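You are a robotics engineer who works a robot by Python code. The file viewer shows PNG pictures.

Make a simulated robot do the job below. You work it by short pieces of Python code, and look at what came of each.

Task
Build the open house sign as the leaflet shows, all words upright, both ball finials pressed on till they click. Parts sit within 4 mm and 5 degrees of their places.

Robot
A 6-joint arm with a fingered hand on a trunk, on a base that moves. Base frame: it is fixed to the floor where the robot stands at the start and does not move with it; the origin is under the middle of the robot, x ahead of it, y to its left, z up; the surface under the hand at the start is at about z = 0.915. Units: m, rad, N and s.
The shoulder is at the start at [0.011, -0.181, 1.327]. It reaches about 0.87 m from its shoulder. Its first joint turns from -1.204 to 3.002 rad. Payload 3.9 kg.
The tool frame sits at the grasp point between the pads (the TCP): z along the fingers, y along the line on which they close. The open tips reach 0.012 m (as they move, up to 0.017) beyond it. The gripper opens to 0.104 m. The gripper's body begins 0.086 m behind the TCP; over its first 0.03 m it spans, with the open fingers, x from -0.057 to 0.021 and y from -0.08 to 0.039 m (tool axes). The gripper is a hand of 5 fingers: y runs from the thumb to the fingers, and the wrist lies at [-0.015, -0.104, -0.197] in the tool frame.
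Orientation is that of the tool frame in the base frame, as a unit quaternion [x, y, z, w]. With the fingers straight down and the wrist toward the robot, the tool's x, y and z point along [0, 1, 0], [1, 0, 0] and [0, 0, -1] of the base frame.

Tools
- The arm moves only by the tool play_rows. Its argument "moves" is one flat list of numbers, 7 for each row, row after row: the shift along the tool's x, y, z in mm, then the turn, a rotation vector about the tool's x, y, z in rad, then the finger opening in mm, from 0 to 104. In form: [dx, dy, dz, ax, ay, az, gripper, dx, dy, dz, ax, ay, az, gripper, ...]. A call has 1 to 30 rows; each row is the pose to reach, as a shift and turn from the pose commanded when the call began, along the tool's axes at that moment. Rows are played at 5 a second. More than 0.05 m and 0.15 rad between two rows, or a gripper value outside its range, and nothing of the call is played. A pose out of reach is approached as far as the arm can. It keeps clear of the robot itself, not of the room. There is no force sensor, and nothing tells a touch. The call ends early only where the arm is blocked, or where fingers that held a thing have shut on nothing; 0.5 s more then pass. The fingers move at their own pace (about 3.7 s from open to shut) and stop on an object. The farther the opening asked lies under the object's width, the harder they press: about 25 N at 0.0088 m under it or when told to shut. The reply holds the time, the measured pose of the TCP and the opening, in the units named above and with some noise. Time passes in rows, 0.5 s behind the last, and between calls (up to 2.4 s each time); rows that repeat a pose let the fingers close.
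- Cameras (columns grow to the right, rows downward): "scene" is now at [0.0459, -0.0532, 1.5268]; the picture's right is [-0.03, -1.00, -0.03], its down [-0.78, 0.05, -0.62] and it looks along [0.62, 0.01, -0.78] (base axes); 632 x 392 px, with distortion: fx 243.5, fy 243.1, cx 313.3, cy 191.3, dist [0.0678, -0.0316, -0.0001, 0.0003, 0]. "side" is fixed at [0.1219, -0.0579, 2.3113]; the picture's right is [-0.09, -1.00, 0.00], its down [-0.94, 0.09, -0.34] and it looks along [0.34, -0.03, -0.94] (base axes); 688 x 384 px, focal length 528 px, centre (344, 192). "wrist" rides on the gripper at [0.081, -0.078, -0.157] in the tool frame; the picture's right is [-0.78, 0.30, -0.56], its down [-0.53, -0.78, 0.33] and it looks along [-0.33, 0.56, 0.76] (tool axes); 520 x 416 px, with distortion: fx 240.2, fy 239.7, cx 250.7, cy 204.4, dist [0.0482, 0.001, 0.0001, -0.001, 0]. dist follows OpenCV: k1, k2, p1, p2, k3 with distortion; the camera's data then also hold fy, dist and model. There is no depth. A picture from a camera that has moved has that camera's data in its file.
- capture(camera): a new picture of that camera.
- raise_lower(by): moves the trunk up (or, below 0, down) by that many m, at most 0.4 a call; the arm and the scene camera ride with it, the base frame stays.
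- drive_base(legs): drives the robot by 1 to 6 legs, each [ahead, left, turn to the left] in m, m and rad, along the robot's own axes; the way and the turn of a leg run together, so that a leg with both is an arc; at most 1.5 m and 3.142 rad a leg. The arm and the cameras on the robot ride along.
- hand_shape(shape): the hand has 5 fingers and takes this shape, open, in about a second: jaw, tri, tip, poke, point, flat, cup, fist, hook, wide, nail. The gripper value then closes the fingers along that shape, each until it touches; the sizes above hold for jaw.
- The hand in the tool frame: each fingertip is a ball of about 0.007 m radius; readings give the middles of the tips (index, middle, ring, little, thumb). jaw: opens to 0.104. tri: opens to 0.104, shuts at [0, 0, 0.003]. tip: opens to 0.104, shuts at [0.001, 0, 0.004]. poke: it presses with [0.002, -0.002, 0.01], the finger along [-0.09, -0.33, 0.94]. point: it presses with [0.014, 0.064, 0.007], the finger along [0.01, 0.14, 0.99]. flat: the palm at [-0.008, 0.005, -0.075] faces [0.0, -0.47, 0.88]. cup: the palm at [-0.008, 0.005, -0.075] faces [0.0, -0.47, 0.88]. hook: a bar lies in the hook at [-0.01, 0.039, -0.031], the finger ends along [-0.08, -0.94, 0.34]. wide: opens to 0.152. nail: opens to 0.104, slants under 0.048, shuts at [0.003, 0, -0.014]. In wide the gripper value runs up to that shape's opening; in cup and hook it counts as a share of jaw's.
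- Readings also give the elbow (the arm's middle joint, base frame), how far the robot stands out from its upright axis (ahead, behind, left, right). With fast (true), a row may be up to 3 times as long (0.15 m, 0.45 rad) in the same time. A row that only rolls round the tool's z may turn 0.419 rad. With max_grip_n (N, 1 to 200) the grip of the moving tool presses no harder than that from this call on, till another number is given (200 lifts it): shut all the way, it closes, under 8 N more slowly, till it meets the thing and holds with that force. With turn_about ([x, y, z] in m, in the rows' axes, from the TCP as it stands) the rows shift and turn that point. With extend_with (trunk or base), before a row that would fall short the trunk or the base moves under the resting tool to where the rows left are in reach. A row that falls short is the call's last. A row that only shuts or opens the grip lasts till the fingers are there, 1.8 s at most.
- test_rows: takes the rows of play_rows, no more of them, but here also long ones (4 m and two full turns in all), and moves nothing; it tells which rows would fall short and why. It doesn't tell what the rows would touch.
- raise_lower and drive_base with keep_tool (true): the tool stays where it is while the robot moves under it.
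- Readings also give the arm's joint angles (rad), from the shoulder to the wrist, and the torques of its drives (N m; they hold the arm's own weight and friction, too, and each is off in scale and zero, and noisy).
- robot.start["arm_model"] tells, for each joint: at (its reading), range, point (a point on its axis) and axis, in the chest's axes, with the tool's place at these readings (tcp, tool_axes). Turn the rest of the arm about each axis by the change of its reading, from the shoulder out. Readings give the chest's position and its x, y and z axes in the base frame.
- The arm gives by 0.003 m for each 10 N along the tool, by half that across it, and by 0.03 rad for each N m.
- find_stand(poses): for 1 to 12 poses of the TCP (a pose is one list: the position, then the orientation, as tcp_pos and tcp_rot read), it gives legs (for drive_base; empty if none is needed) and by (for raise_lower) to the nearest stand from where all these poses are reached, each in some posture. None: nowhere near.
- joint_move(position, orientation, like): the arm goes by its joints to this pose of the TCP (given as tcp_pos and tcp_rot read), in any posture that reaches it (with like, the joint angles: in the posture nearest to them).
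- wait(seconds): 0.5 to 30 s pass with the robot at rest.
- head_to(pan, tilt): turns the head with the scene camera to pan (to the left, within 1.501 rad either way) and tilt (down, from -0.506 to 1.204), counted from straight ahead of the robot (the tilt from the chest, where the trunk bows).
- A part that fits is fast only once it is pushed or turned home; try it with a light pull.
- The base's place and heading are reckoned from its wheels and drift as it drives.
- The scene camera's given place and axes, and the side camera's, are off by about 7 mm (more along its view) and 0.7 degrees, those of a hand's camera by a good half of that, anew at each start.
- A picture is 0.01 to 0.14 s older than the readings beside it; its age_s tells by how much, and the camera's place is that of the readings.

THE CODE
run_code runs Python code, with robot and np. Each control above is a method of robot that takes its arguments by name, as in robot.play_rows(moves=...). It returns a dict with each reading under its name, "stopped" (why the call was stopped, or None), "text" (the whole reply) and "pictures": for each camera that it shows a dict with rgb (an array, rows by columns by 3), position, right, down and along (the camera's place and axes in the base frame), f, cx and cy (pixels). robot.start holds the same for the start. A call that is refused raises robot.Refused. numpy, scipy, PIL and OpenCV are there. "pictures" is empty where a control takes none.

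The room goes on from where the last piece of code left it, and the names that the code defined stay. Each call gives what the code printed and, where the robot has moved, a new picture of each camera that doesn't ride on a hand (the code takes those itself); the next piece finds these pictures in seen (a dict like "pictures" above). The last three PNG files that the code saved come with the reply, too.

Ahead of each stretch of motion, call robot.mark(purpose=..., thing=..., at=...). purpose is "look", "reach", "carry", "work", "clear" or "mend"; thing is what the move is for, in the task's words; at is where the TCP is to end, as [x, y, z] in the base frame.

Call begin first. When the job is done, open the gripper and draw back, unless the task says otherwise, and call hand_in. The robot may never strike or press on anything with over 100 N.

Request:
begin()

```text
The code runs in /workdir/runs/start0.
clock: 0.0
tcp_pos: [0.5931, -0.2629, 1.0764]
tcp_rot: [0.698, 0.716, -0.007, 0.007]
grip_width: 0.1037
shape: jaw
fingertips: [[0.0055, 0.0589, 0.0034], [-0.0109, 0.0585, 0.0039], [-0.0281, 0.0585, 0.0003], [-0.043, 0.0562, -0.0198], [-0.0003, -0.0589, 0.0019]]
joint angles: [0.747, -0.023, 0.0, 1.503, -0.049, -1.618, -0.051]
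joint torques: [17.51, -0.39, 0.48, 7.61, -0.52, 0.96, -0.15]
elbow: [0.2578, -0.1751, 1.1022]
trunk travel left (down, up): [-0.429, 0.028]
robot x, y, heading: [0.0015, -0.0026, 0.002]
stands out: [0.67, 0.288, 0.283, 0.323]
chest position: [-0.0519, -0.0442, 1.3294]
chest axes: [[0.9999, -0.0005, 0.0137], [0.0, 0.9994, 0.0332], [-0.0137, -0.0332, 0.9994]]
head pan, tilt: [-0.031, 0.915]
at 0 s; pictures: scene, side
```

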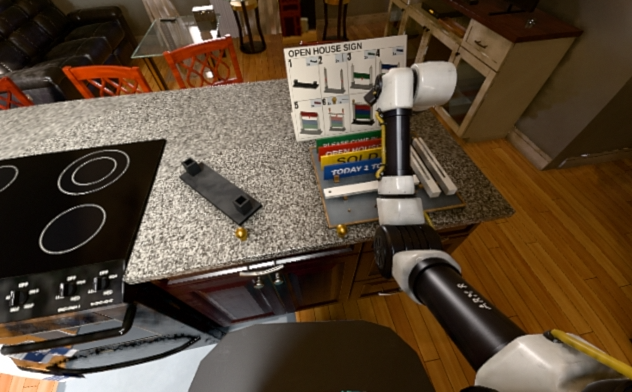

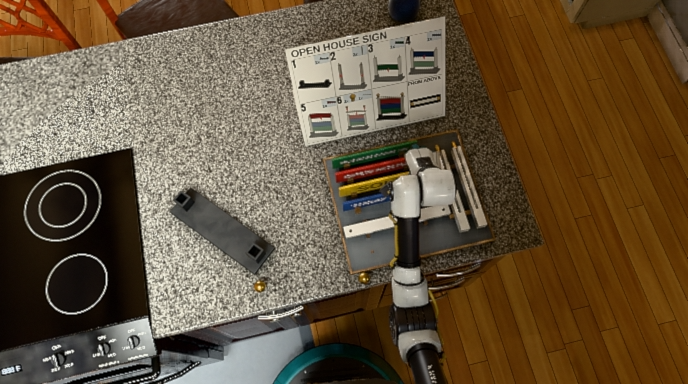

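```python
from PIL import Image
import cv2, json
print({k:(v if k not in('pictures','text') else '...') for k,v in robot.start.items()})
def crop(p,box,s,name):
    im=Image.fromarray(p['rgb'] if isinstance(p,dict) else p).crop(box)
    im=im.resize((int(im.width*s),int(im.height*s)),Image.LANCZOS); im.save(name)
def cap(c): return robot.capture(camera=c)['pictures'][c]
S=cap('scene');D=cap('side');W=cap('wrist')
print({k:v for k,v in S.items() if k!='rgb'})
crop(S,(270,25,430,150),8,'a.png')
crop(D,(275,5,460,155),7,'b.png')
crop(W,(0,0,520,416),2,'c.png')
```

```text
{'stopped': None, 'text': '...', 'clock': 0.0, 'tcp_pos': [0.5931, -0.2629, 1.0764], 'tcp_rot': [0.698, 0.716, -0.007, 0.007], 'grip_width': 0.1037, 'shape': 'jaw', 'fingertips': [[0.0055, 0.0589, 0.0034], [-0.0109, 0.0585, 0.0039], [-0.0281, 0.0585, 0.0003], [-0.043, 0.0562, -0.0198], [-0.0003, -0.0589, 0.0019]], 'joint angles': [0.747, -0.023, 0.0, 1.503, -0.049, -1.618, -0.051], 'joint torques': [17.51, -0.39, 0.48, 7.61, -0.52, 0.96, -0.15], 'elbow': [0.2578, -0.1751, 1.1022], 'trunk travel left (down, up)': [-0.429, 0.028], 'robot x, y, heading': [0.0015, -0.0026, 0.002], 'stands out': [0.67, 0.288, 0.283, 0.323], 'chest position': [-0.0519, -0.0442, 1.3294], 'chest axes': [[0.9999, -0.0005, 0.0137], [0.0, 0.9994, 0.0332], [-0.0137, -0.0332, 0.9994]], 'head pan, tilt': [-0.031, 0.915], 'pictures': '...', 'arm_model': {'at': [0.74735, -0.02199, 0.0, 1.50308, -0.04852, -1.61827, -0.05079], 'range': [[-1.15192, 2.96706], [-0.40143, 2.56563], [0.0, 0.0], [0.03491, 2.51327], [-2.86234, 2.86234], [-2.00713, 2.00713], [-3.00197, 3.00197]], 'point': [[0.0619, -0.0675, 0.0], [0.0619, -0.1372, 0.0024], [0.1281, -0.1374, -0.0716], [0.305, -0.1373, -0.2242], [0.3998, -0.1352, -0.188], [0.5613, -0.1923, -0.0578],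 [0.593, -0.1952, -0.1027]], 'axis': [[0.0005, -0.9994, 0.0332], [-0.7445, -0.0225, -0.6672], [0.0, 0.0, 0.0], [0.0152, -0.9997, 0.0168], [0.788, 0.0223, 0.6153], [-0.0147, -0.9984, 0.055], [0.5774, -0.0534, -0.8147]], 'slides': [False, False, False, False, False, False, False], 'tcp': [0.6593, -0.1916, -0.2589], 'tool_axes': [[-0.0268, 0.9961, -0.0843], [0.9992, 0.0242, -0.0322], [-0.03, -0.0851, -0.9959]]}}
{'position': array([ 0.0459, -0.0532,  1.5268]), 'right': array([-0.0312, -0.9989, -0.0337]), 'down': array([-0.783 ,  0.0454, -0.6204]), 'along': array([ 0.6213,  0.007 , -0.7835]), 'f': 243.5, 'cx': 313.3, 'cy': 191.3, 'fy': 243.1, 'dist': array([ 0.0678, -0.0316, -0.0001,  0.0003,  0.    ]), 'model': 'radial', 'age_s': 0.023}
at 0 s; pictures: a.png, b.png, c.png
```

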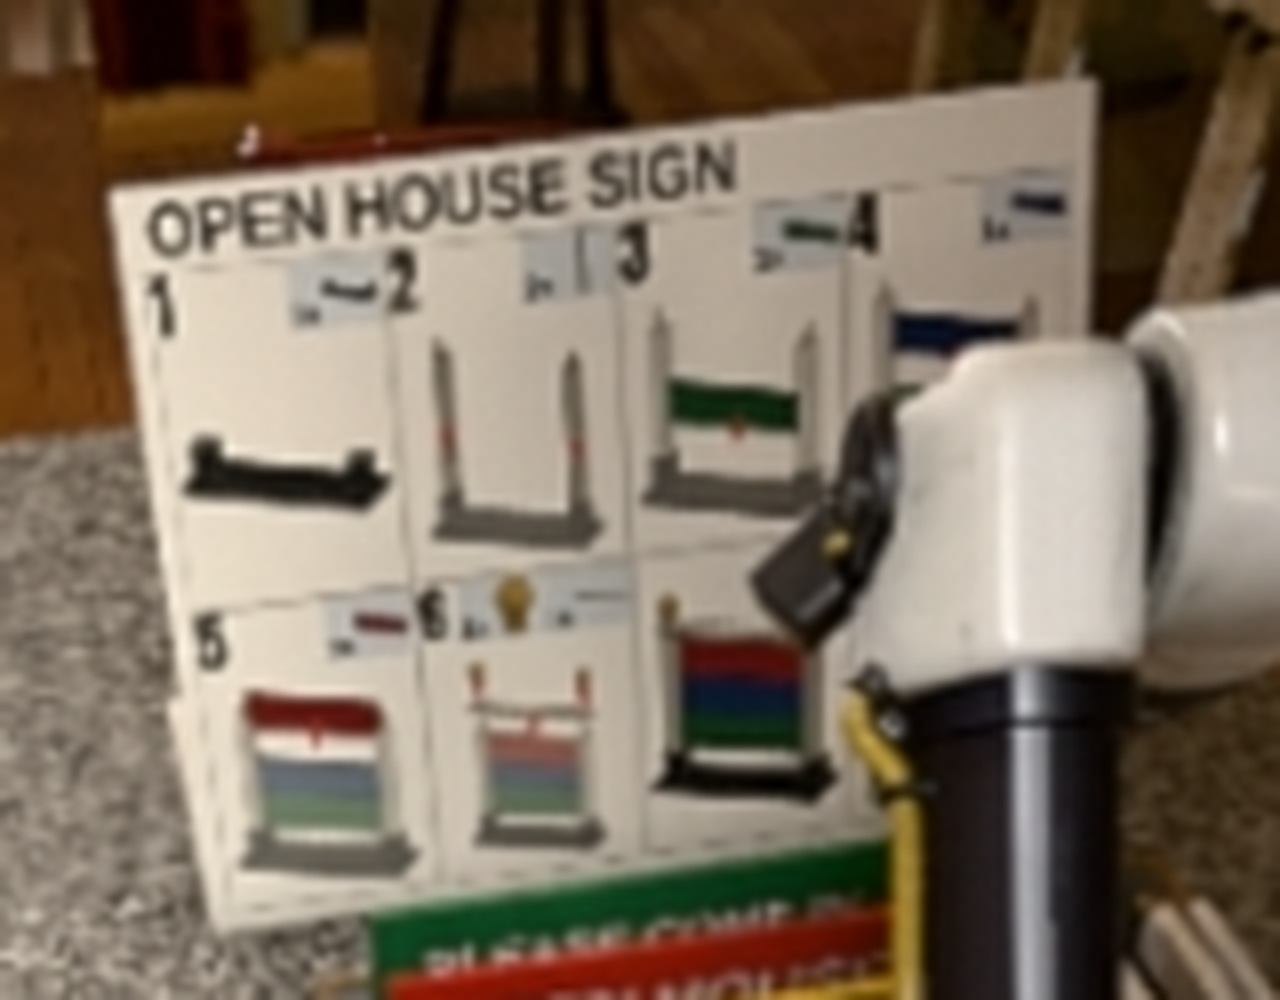

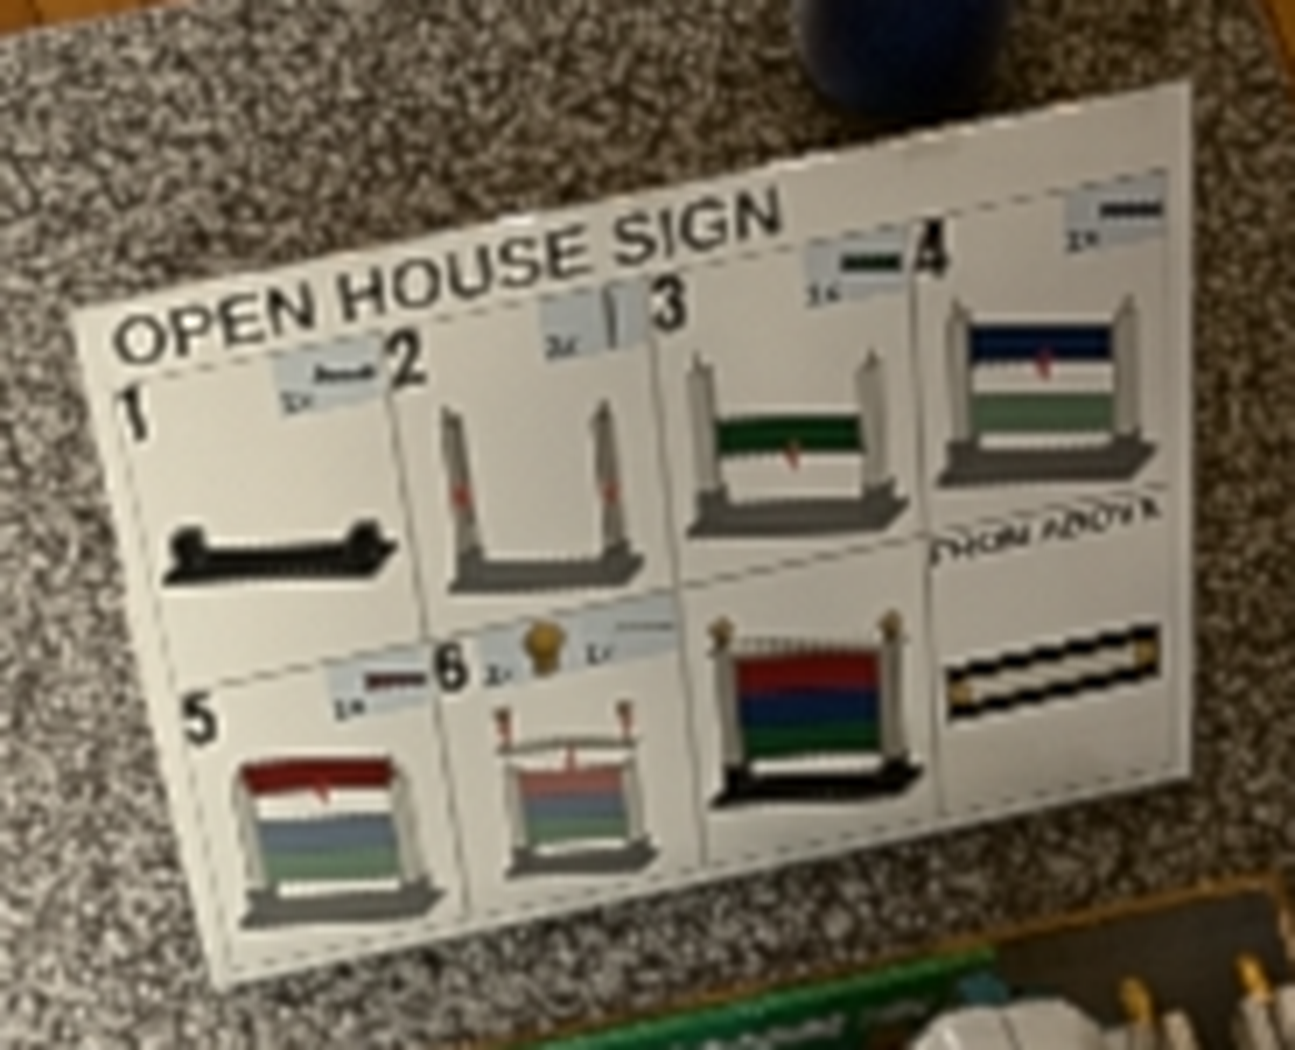

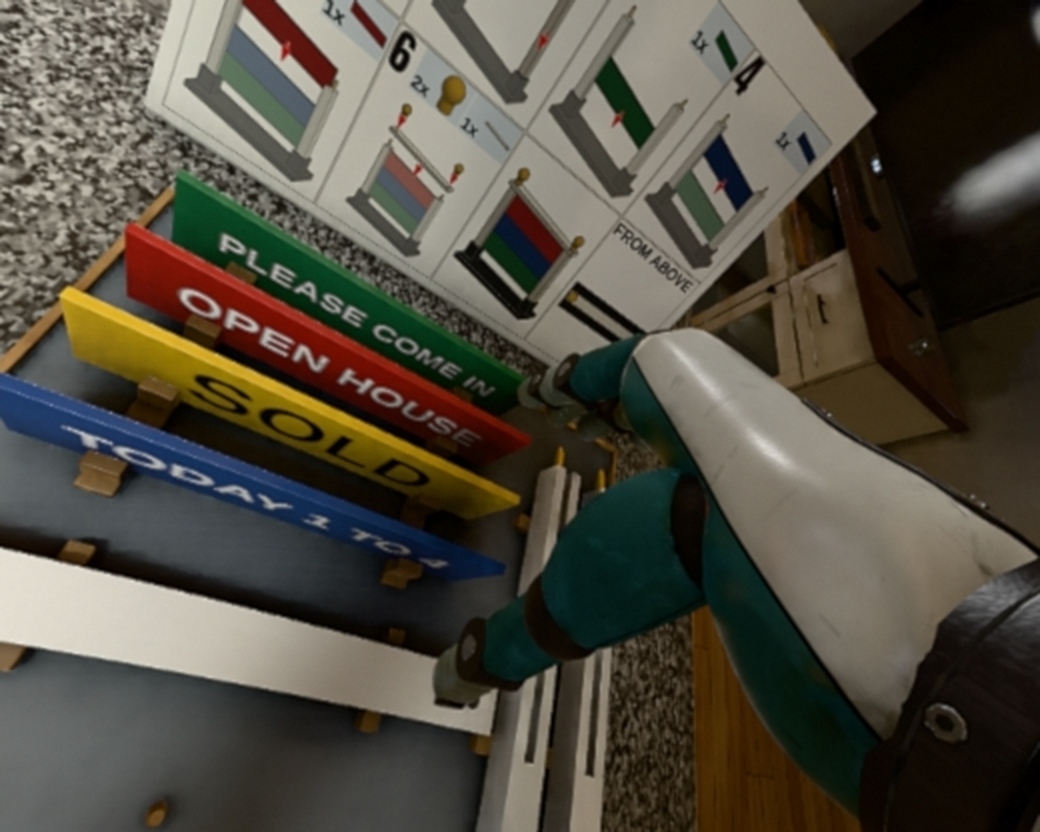

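```python
def capn(c,n=6):
    ps=[cap(c) for _ in range(n)]
    p=dict(ps[-1]); p['rgb']=np.clip(np.mean([q['rgb'].astype(float) for q in ps],0)+.5,0,255).astype(np.uint8)
    for k in('position','right','down','along'): p[k]=np.mean([q[k] for q in ps],0)
    return p
r=robot.capture(camera='scene');print(r['clock'])
S=capn('scene');D=capn('side');W=capn('wrist')
r=robot.capture(camera='scene');print(r['clock'])
S0,D0,W0=S,D,W
crop(D,(315,120,505,295),6,'a.png')
crop(D,(155,170,295,305),8,'b.png')
crop(S,(165,140,280,250),9,'c.png')
```

```text
Traceback (most recent call last):
  File "code2", line 7, in <module>
    r=robot.capture(camera='scene');print(r['clock'])
                                          ~^^^^^^^^^
KeyError: 'clock'
at 0 s; pictures: none, as the robot has not moved
```

```python
crop(S,(305,120,475,245),7,'a.png')
crop(W,(200,200,340,416),5,'b.png')
crop(W,(70,0,440,190),3.5,'c.png')
print({k:v for k,v in W.items() if k!='rgb'});print({k:v for k,v in D.items() if k!='rgb'})
```

```text
{'position': array([ 0.5134, -0.182 ,  1.2325]), 'right': array([ 0.3149, -0.7583,  0.5709]), 'down': array([-0.7631, -0.5599, -0.3227]), 'along': array([ 0.5644, -0.334 , -0.7549]), 'f': 240.2, 'cx': 250.7, 'cy': 204.4, 'fy': 239.7, 'dist': array([ 0.0482,  0.001 ,  0.0001, -0.001 ,  0.    ]), 'model': 'radial', 'age_s': 0.026}
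{'position': array([ 0.1219, -0.0579,  2.3113]), 'right': array([-0.0934, -0.9956,  0.    ]), 'down': array([-0.9357,  0.0878, -0.3416]), 'along': array([ 0.3401, -0.0319, -0.9399]), 'f': 527.5, 'cx': 344.0, 'cy': 192.0, 'age_s': 0.033}
at 0 s; pictures: a.png, b.png, c.png
```

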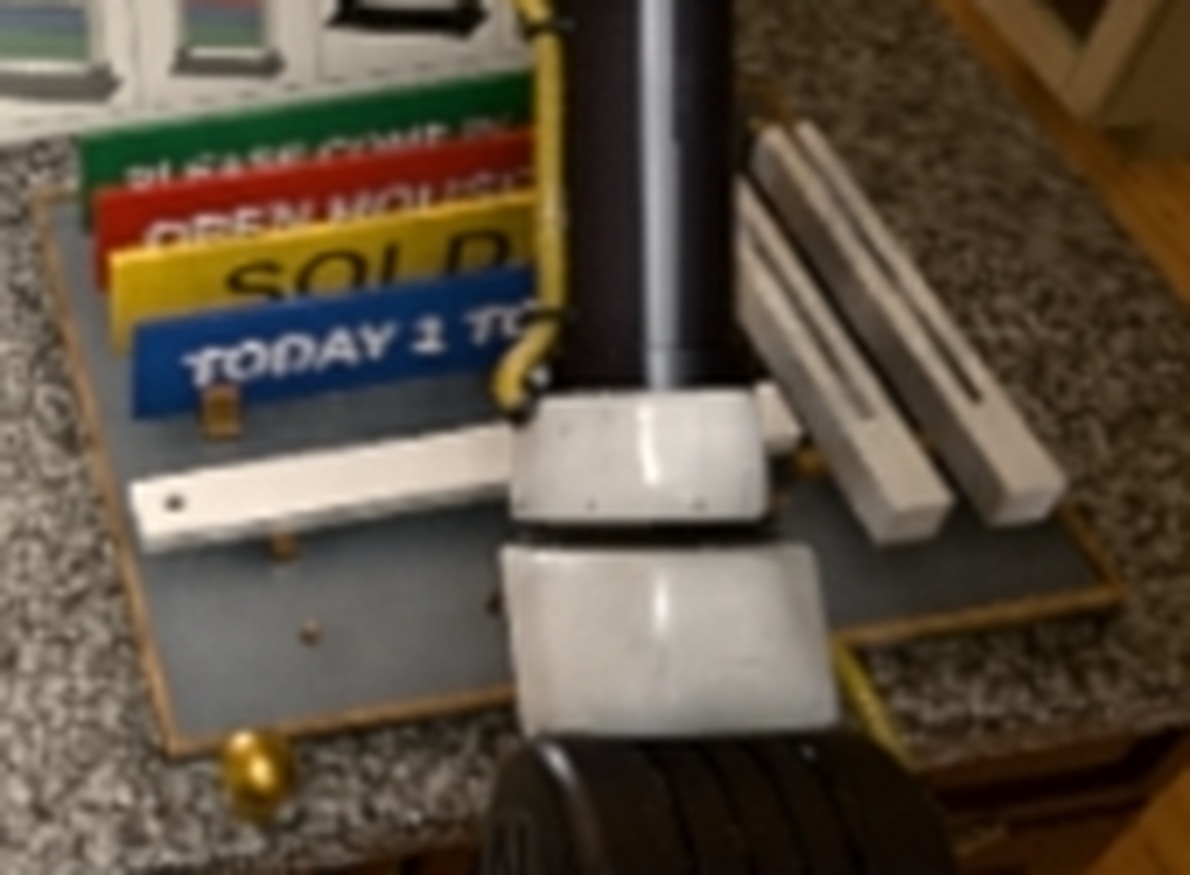

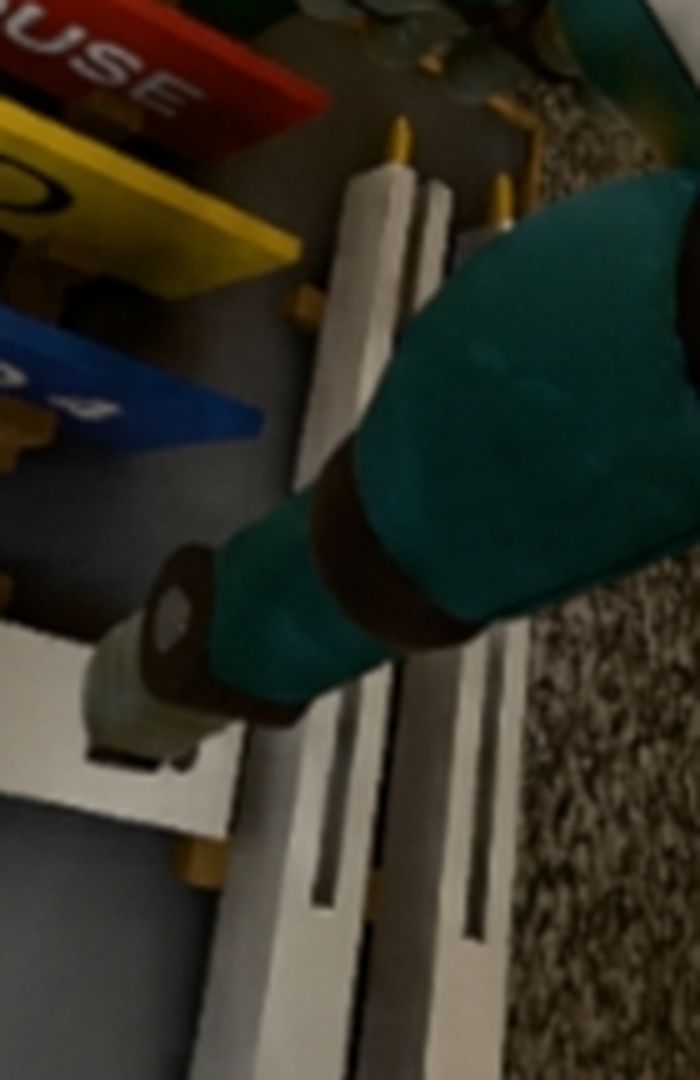

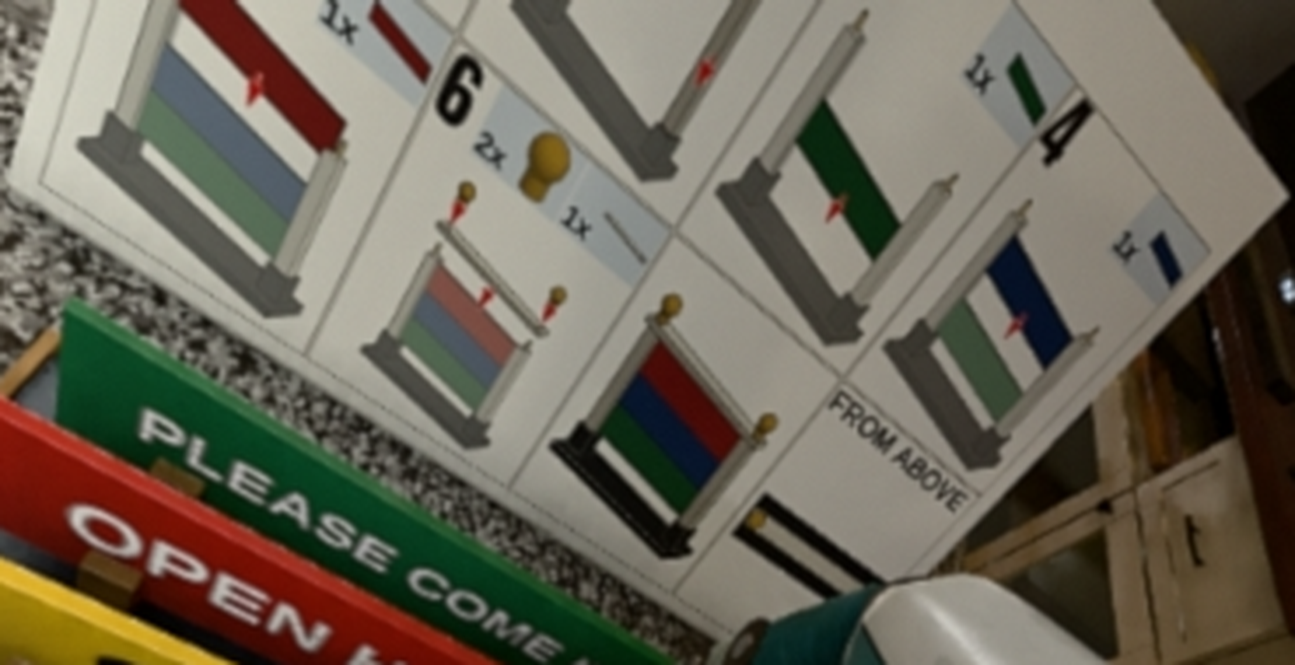

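```python
r=robot.capture(camera='scene');print(r['text'])
S=capn('scene');D=capn('side');W=capn('wrist')
S0,D0,W0=S,D,W
crop(D,(315,120,505,295),6,'a.png')
crop(D,(155,170,295,305),8,'b.png')
crop(S,(165,140,280,250),9,'c.png')
```

```text
taken
at 0 s; pictures: a.png, b.png, c.png
```

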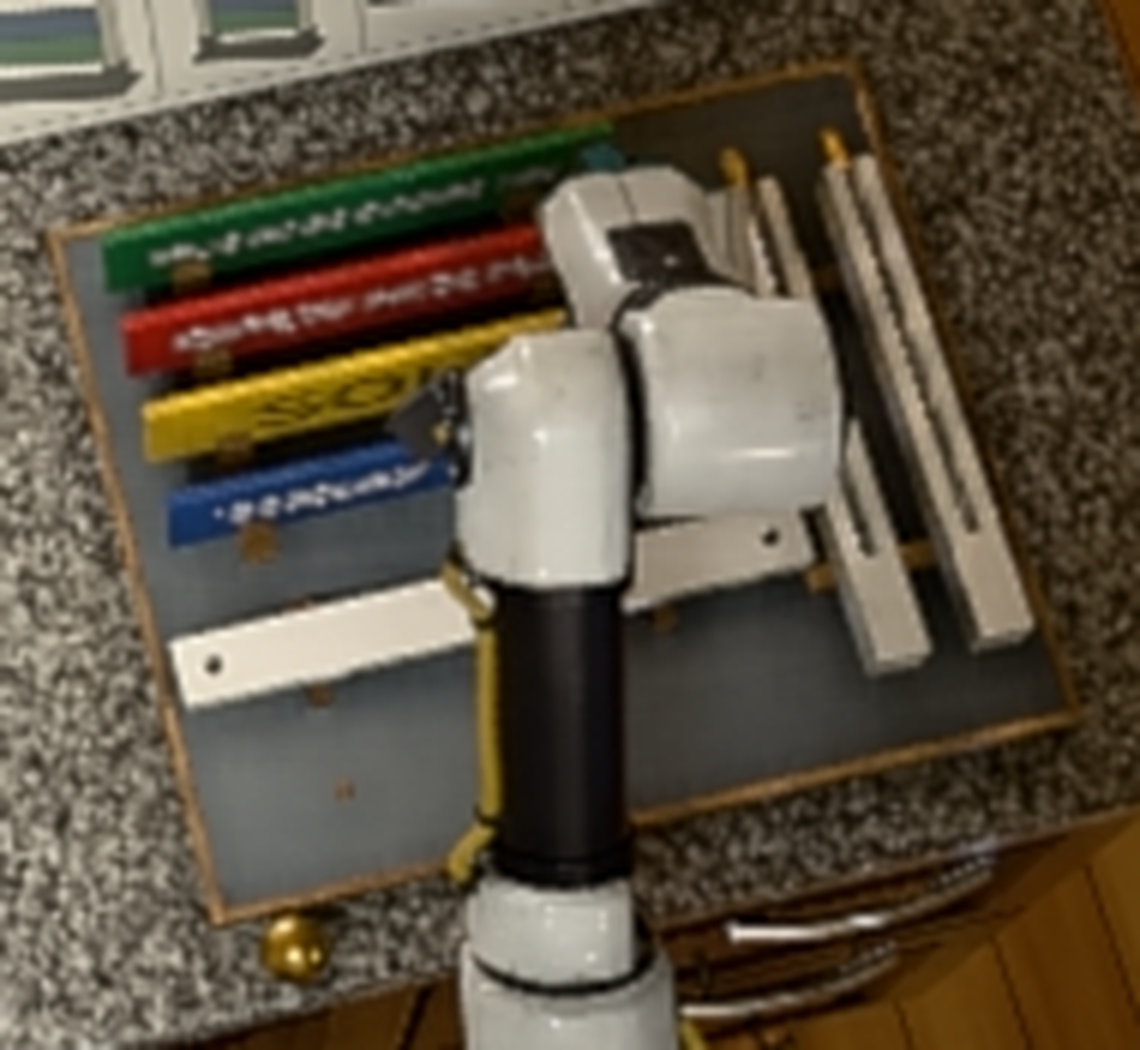

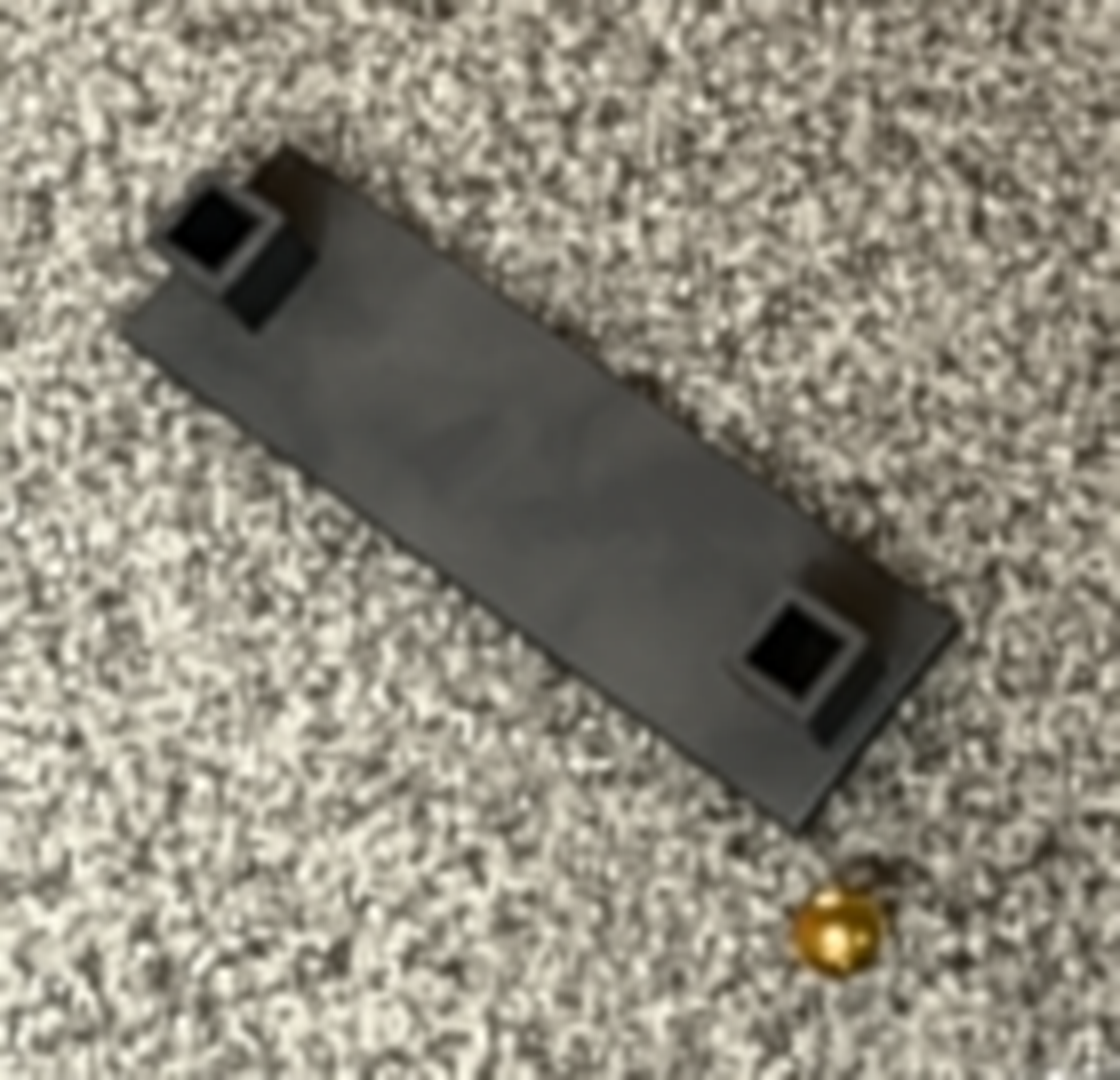

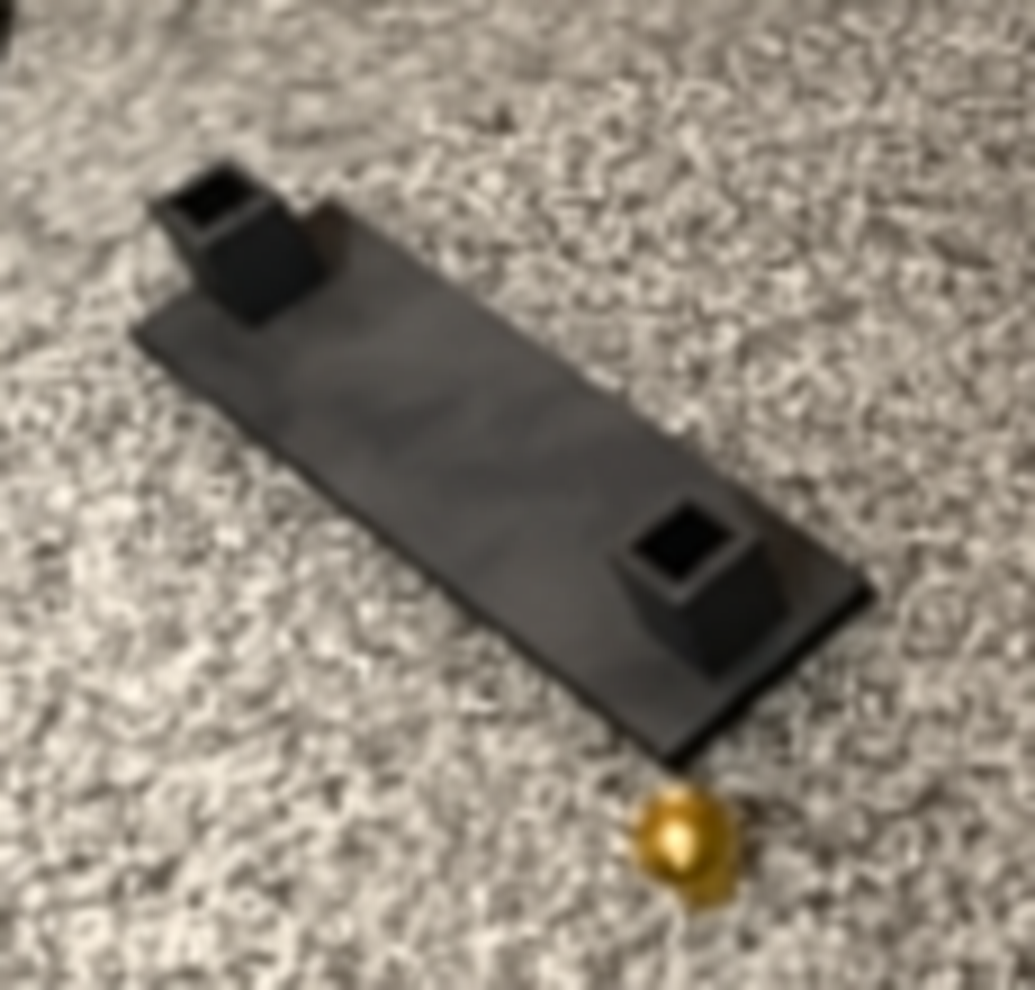

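```python
from scipy.spatial.transform import Rotation as Rot
from scipy.optimize import least_squares
np.set_printoptions(precision=4,suppress=True,linewidth=160)
def Kd(p):
    return np.array([[p['f'],0,p['cx']],[0,p.get('fy',p['f']),p['cy']],[0,0,1.]]), np.array(p.get('dist',np.zeros(5)),float)
def Rc(p):
    M=np.array([p['right'],p['down'],p['along']]).T
    u,_,vt=np.linalg.svd(M); return u@vt
def proj(p,X):
    X=np.atleast_2d(np.array(X,float)); c=(X-p['position'])@Rc(p)
    K,d=Kd(p); x=c[:,0]/c[:,2]; y=c[:,1]/c[:,2]; r2=x*x+y*y
    k=1+d[0]*r2+d[1]*r2**2+d[4]*r2**3
    xd=x*k+2*d[2]*x*y+d[3]*(r2+2*x*x); yd=y*k+d[2]*(r2+2*y*y)+2*d[3]*x*y
    return np.stack([K[0,0]*xd+K[0,2],K[1,1]*yd+K[1,2]],1)
def ray(p,uv):
    K,d=Kd(p); uv=np.array(uv,float).reshape(-1,1,2)
    n=cv2.undistortPointsIter(uv,K,d,None,None,(cv2.TERM_CRITERIA_COUNT|cv2.TERM_CRITERIA_EPS,50,1e-9)).reshape(-1,2)
    v=np.c_[n,np.ones(len(n))]@Rc(p).T
    return np.squeeze(v/np.linalg.norm(v,axis=1,keepdims=True))
def onz(p,uv,z):
    v=np.atleast_2d(ray(p,uv)); return np.squeeze(p['position']+v*((z-p['position'][2])/v[:,2:3]))
def tri(obs):
    A=np.zeros((3,3));b=np.zeros(3)
    for p,uv in obs:
        v=ray(p,uv);M=np.eye(3)-np.outer(v,v);A+=M;b+=M@p['position']
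    X=np.linalg.solve(A,b)
    return X,[round(float(np.linalg.norm(np.cross(X-p['position'],ray(p,uv))))*1000,1) for p,uv in obs]
def cp(box,s,u,v): return np.array([box[0]+u/s-.5,box[1]+v/s-.5])
bD=lambda u,v:cp((155,170),8,u,v); bS=lambda u,v:cp((165,140),9,u,v)
tD=lambda u,v:cp((315,120),6,u,v); tS=lambda u,v:cp((305,120),7,u,v); tW=lambda u,v:cp((200,200),5,u,v); fW=lambda u,v:cp((0,0),2,u,v)
pts={'sockL':[(D,bD(210,228)),(S,bS(215,198))],'sockR':[(D,bD(796,648)),(S,bS(684,541))],
'c1':[(D,bD(120,325)),(S,bS(130,330))],'c2':[(D,bD(288,143)),(S,bS(330,196))],'c3':[(D,bD(960,620)),(S,bS(868,582))],'c4':[(D,bD(800,832)),(S,bS(672,762))],
'ball1':[(D,bD(838,931)),(S,bS(684,836))],'ball2':[(D,tD(295,947)),(S,tS(257,768))],
'hole1':[(D,tD(213,664)),(S,tS(175,502))],
'grA':[(D,tD(870,553)),(S,tS(870,417)),(W,tW(323,907))],'grB':[(D,tD(973,533)),(S,tS(976,402)),(W,tW(475,940))],
'greenTL':[(D,tD(102,237)),(S,tS(79,138)),(W,fW(180,172))],'redTL':[(D,tD(122,320)),(S,tS(95,192)),(W,fW(129,226))],'yelTL':[(D,tD(143,407)),(S,tS(111,256)),(W,fW(64,291))],'blueTL':[(D,tD(167,495)),(S,tS(133,326))],
'pinA':[(D,tD(730,150)),(W,tW(402,117))],'pinB':[(D,tD(829,130)),(W,tW(503,174))],
'trayNL':[(D,tD(218,918)),(S,tS(173,750))],'trayNR':[(D,tD(1076,718)),(S,tS(1120,595))]}
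for k,o in pts.items(): print(k,*tri(o))
```

```text
sockL [0.6219 0.3373 0.9853] [6.6, 6.6]
sockR [0.4615 0.1491 0.9837] [7.1, 7.1]
c1 [0.6063 0.3826 0.9375] [8.2, 8.2]
c2 [0.667  0.3247 0.9417] [7.8, 7.8]
c3 [0.4793 0.1031 0.9328] [8.3, 8.3]
c4 [0.411  0.1571 0.9371] [7.4, 7.4]
ball1 [0.374  0.143  0.9558] [7.1, 7.1]
ball2 [ 0.3801 -0.1275  0.9294] [6.6, 6.6]
hole1 [ 0.508  -0.1039  0.9403] [6.4, 6.4]
grA [ 0.5252 -0.4036  0.9573] [4.9, 6.7, 2.9]
grB [ 0.5314 -0.4512  0.9569] [4.9, 7.6, 3.1]
greenTL [ 0.7013 -0.0713  0.9836] [6.6, 7.5, 1.5]
redTL [ 0.6582 -0.0773  0.9857] [6.0, 7.7, 3.0]
yelTL [ 0.6149 -0.0829  0.9858] [6.2, 7.8, 3.2]
blueTL [ 0.5751 -0.0895  0.9827] [6.5, 6.5]
pinA [ 0.7426 -0.3816  0.9312] [1.4, 1.4]
pinB [ 0.7486 -0.4306  0.9318] [1.6, 1.6]
trayNL [ 0.3982 -0.0956  0.9159] [6.5, 6.5]
trayNR [ 0.4571 -0.4981  0.9088] [4.4, 4.4]
at 0 s; pictures: none, as the robot has not moved
```

```python
AM=robot.start['arm_model']
def fk(q,chest=None):
    R=np.eye(3);t=np.zeros(3);P=[];A=[]
    for i in range(7):
        a=np.array(AM['axis'][i]);p=np.array(AM['point'][i])
        P.append(R@p+t);A.append(R@a)
        if np.linalg.norm(a)>0:
            Ri=Rot.from_rotvec(a/np.linalg.norm(a)*(q[i]-AM['at'][i])).as_matrix()
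            t=t+R@(p-Ri@p);R=R@Ri
    T=R@np.array(AM['tcp'])+t; M=R@np.array(AM['tool_axes']).T
    P=np.array(P);A=np.array(A)
    if chest is not None:
        c,C=chest; T=c+C@T;M=C@M;P=c+P@C.T;A=A@C.T
    return T,M,P,A
def chest_of(r): return np.array(r['chest position']),np.array(r['chest axes']).T
ch0=chest_of(robot.start)
T,M,P,A=fk(robot.start['joint angles'],ch0);print(T,Rot.from_matrix(M).as_quat());print(P);print(A)
print((P-T)@M); print(A@M)
def rect(p,x0,x1,y0,y1,res,z=0.915):
    xs=np.arange(x1,x0,-res);ys=np.arange(y1,y0,-res)
    Y,X=np.meshgrid(ys,xs);Pp=np.c_[X.ravel(),Y.ravel(),np.full(X.size,z)]
    uv=proj(p,Pp);c=(Pp-p['position'])@Rc(p)
    uv[(c[:,2]<0.02)|(np.hypot(c[:,0],c[:,1])>1.6*c[:,2])]=-100
    uv=uv.reshape(*X.shape,2).astype(np.float32)
    return cv2.remap(p['rgb'],uv[...,0],uv[...,1],cv2.INTER_CUBIC)
ims=[rect(p,0.3,1.1,-0.7,0.5,0.002) for p in(S,D,W)]
Image.fromarray(np.vstack(ims)).save('a.png')
crop(S,(300,20,632,392),3,'b.png')
```

```text
[ 0.6109 -0.2269  1.0731] [ 0.6977  0.7159 -0.0243  0.0122]
[[ 0.01   -0.1117  1.328 ]
 [ 0.01   -0.1814  1.3281]
 [ 0.0771 -0.1791  1.255 ]
 [ 0.2561 -0.1738  1.1049]
 [ 0.3504 -0.1729  1.1424]
 [ 0.5101 -0.2344  1.2727]
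 [ 0.5425 -0.2358  1.2282]]
[[ 0.     -0.9999  0.    ]
 [-0.7355  0.     -0.6775]
 [ 0.      0.      0.    ]
 [ 0.0156 -0.9996 -0.0169]
 [ 0.7798  0.0015  0.6261]
 [-0.0151 -0.9996  0.0213]
 [ 0.5884 -0.0261 -0.8082]]
[[ 0.1177 -0.6022 -0.2506]
 [ 0.0481 -0.604  -0.2471]
 [ 0.0524 -0.5355 -0.1753]
 [ 0.0607 -0.3539 -0.0286]
 [ 0.0572 -0.2602 -0.0677]
 [-0.015  -0.1044 -0.1973]
 [-0.015  -0.0714 -0.1533]]
[[-0.9982 -0.0253  0.0517]
 [ 0.0541 -0.7231  0.6886]
 [ 0.      0.      0.    ]
 [-0.9975 -0.0094  0.0684]
 [-0.051   0.7683 -0.6382]
 [-0.9986 -0.0407  0.0307]
 [-0.      0.6019  0.7987]]
at 0 s; pictures: a.png, b.png
```

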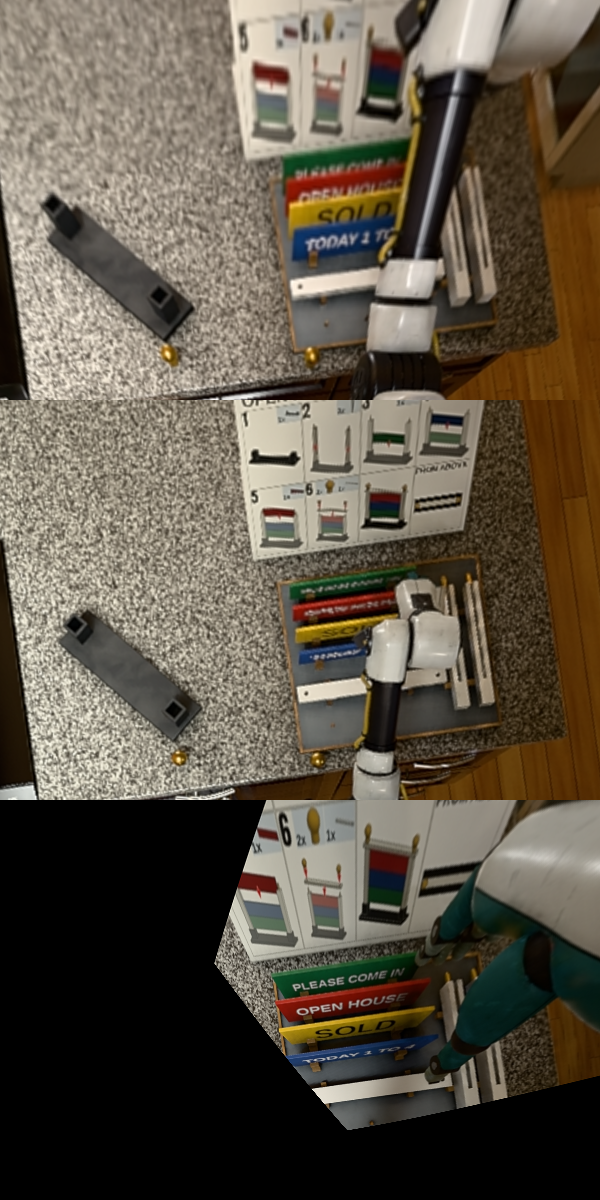

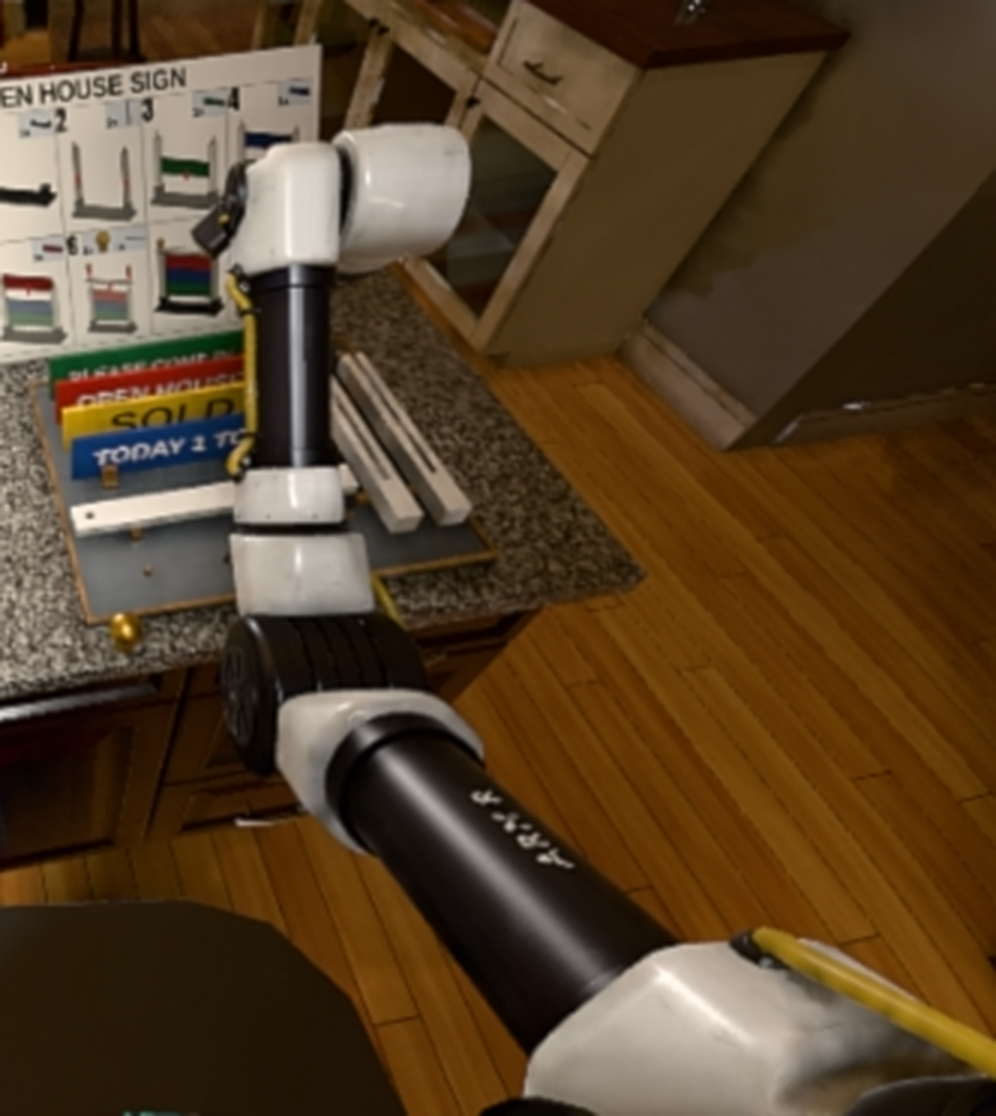

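```python
def overlay(p,box,s,name,pts=(),lines=(),gain=1.0,gamma=1.0):
    rgb=p['rgb']
    if gain!=1 or gamma!=1: rgb=np.clip(255*(rgb/255.*gain)**gamma,0,255).astype(np.uint8)
    im=Image.fromarray(rgb).crop(box); im=np.array(im.resize((int(im.width*s),int(im.height*s)),Image.BICUBIC))
    f=lambda X:((proj(p,X)+.5-np.array(box[:2]))*s-.5)
    for X,c in pts:
        for u in f(X): cv2.circle(im,tuple(int(v) for v in np.clip(np.round(u*16),-1e6,1e6)),3*16,c,1,cv2.LINE_AA,4)
    for X,c in lines:
        u=np.clip(np.round(f(X)*16),-1e6,1e6).astype(np.int32); cv2.polylines(im,[u],False,c,1,cv2.LINE_AA,4)
    if name: Image.fromarray(im).save(name)
    return im
r=robot.start
T0=np.array(r['tcp_pos']);M0=Rot.from_quat(r['tcp_rot']).as_matrix()
camT=np.array([0.081,-0.078,-0.157]);wr=np.array([-0.015,-0.104,-0.197])
a=np.array([T0+M0@v for v in [camT,wr]+r['fingertips']]);b=np.array([T+M@v for v in [camT,wr]+r['fingertips']])
overlay(S,(330,40,500,300),4,'a.png',[(a,(255,0,0)),(b,(0,255,0)),(P,(0,255,255))],[(P,(0,255,255))])
overlay(D,(350,120,500,384),4,'b.png',[(a,(255,0,0)),(b,(0,255,0)),(P,(0,255,255))],[(P,(0,255,255))])
print(robot.start['text'])
print(robot.test_rows(moves=[0,0,0,0,0,0,104]))
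print([m for m in dir(robot) if not m.startswith('_')])
```

```text
clock: 0.0
tcp_pos: [0.5931, -0.2629, 1.0764]
tcp_rot: [0.698, 0.716, -0.007, 0.007]
grip_width: 0.1037
shape: jaw
fingertips: [[0.0055, 0.0589, 0.0034], [-0.0109, 0.0585, 0.0039], [-0.0281, 0.0585, 0.0003], [-0.043, 0.0562, -0.0198], [-0.0003, -0.0589, 0.0019]]
joint angles: [0.747, -0.023, 0.0, 1.503, -0.049, -1.618, -0.051]
joint torques: [17.51, -0.39, 0.48, 7.61, -0.52, 0.96, -0.15]
elbow: [0.2578, -0.1751, 1.1022]
trunk travel left (down, up): [-0.429, 0.028]
robot x, y, heading: [0.0015, -0.0026, 0.002]
stands out: [0.67, 0.288, 0.283, 0.323]
chest position: [-0.0519, -0.0442, 1.3294]
chest axes: [[0.9999, -0.0005, 0.0137], [0.0, 0.9994, 0.0332], [-0.0137, -0.0332, 0.9994]]
head pan, tilt: [-0.031, 0.915]
{'stopped': None, 'text': 'every row is in reach\nfingertips at the last pose, as now bent (base frame): [[0.653, -0.252, 1.073], [0.654, -0.269, 1.073], [0.655, -0.286, 1.077], [0.653, -0.301, 1.097], [0.536, -0.262, 1.075]]', 'every row is in reach': '', 'fingertips at the last pose, as now bent (base frame)': [[0.653, -0.252, 1.073], [0.654, -0.269, 1.073], [0.655, -0.286, 1.077], [0.653, -0.301, 1.097], [0.536, -0.262, 1.075]], 'pictures': {}}
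['Refused', 'start']
at 0 s; pictures: scene, side, a.png, b.png
```

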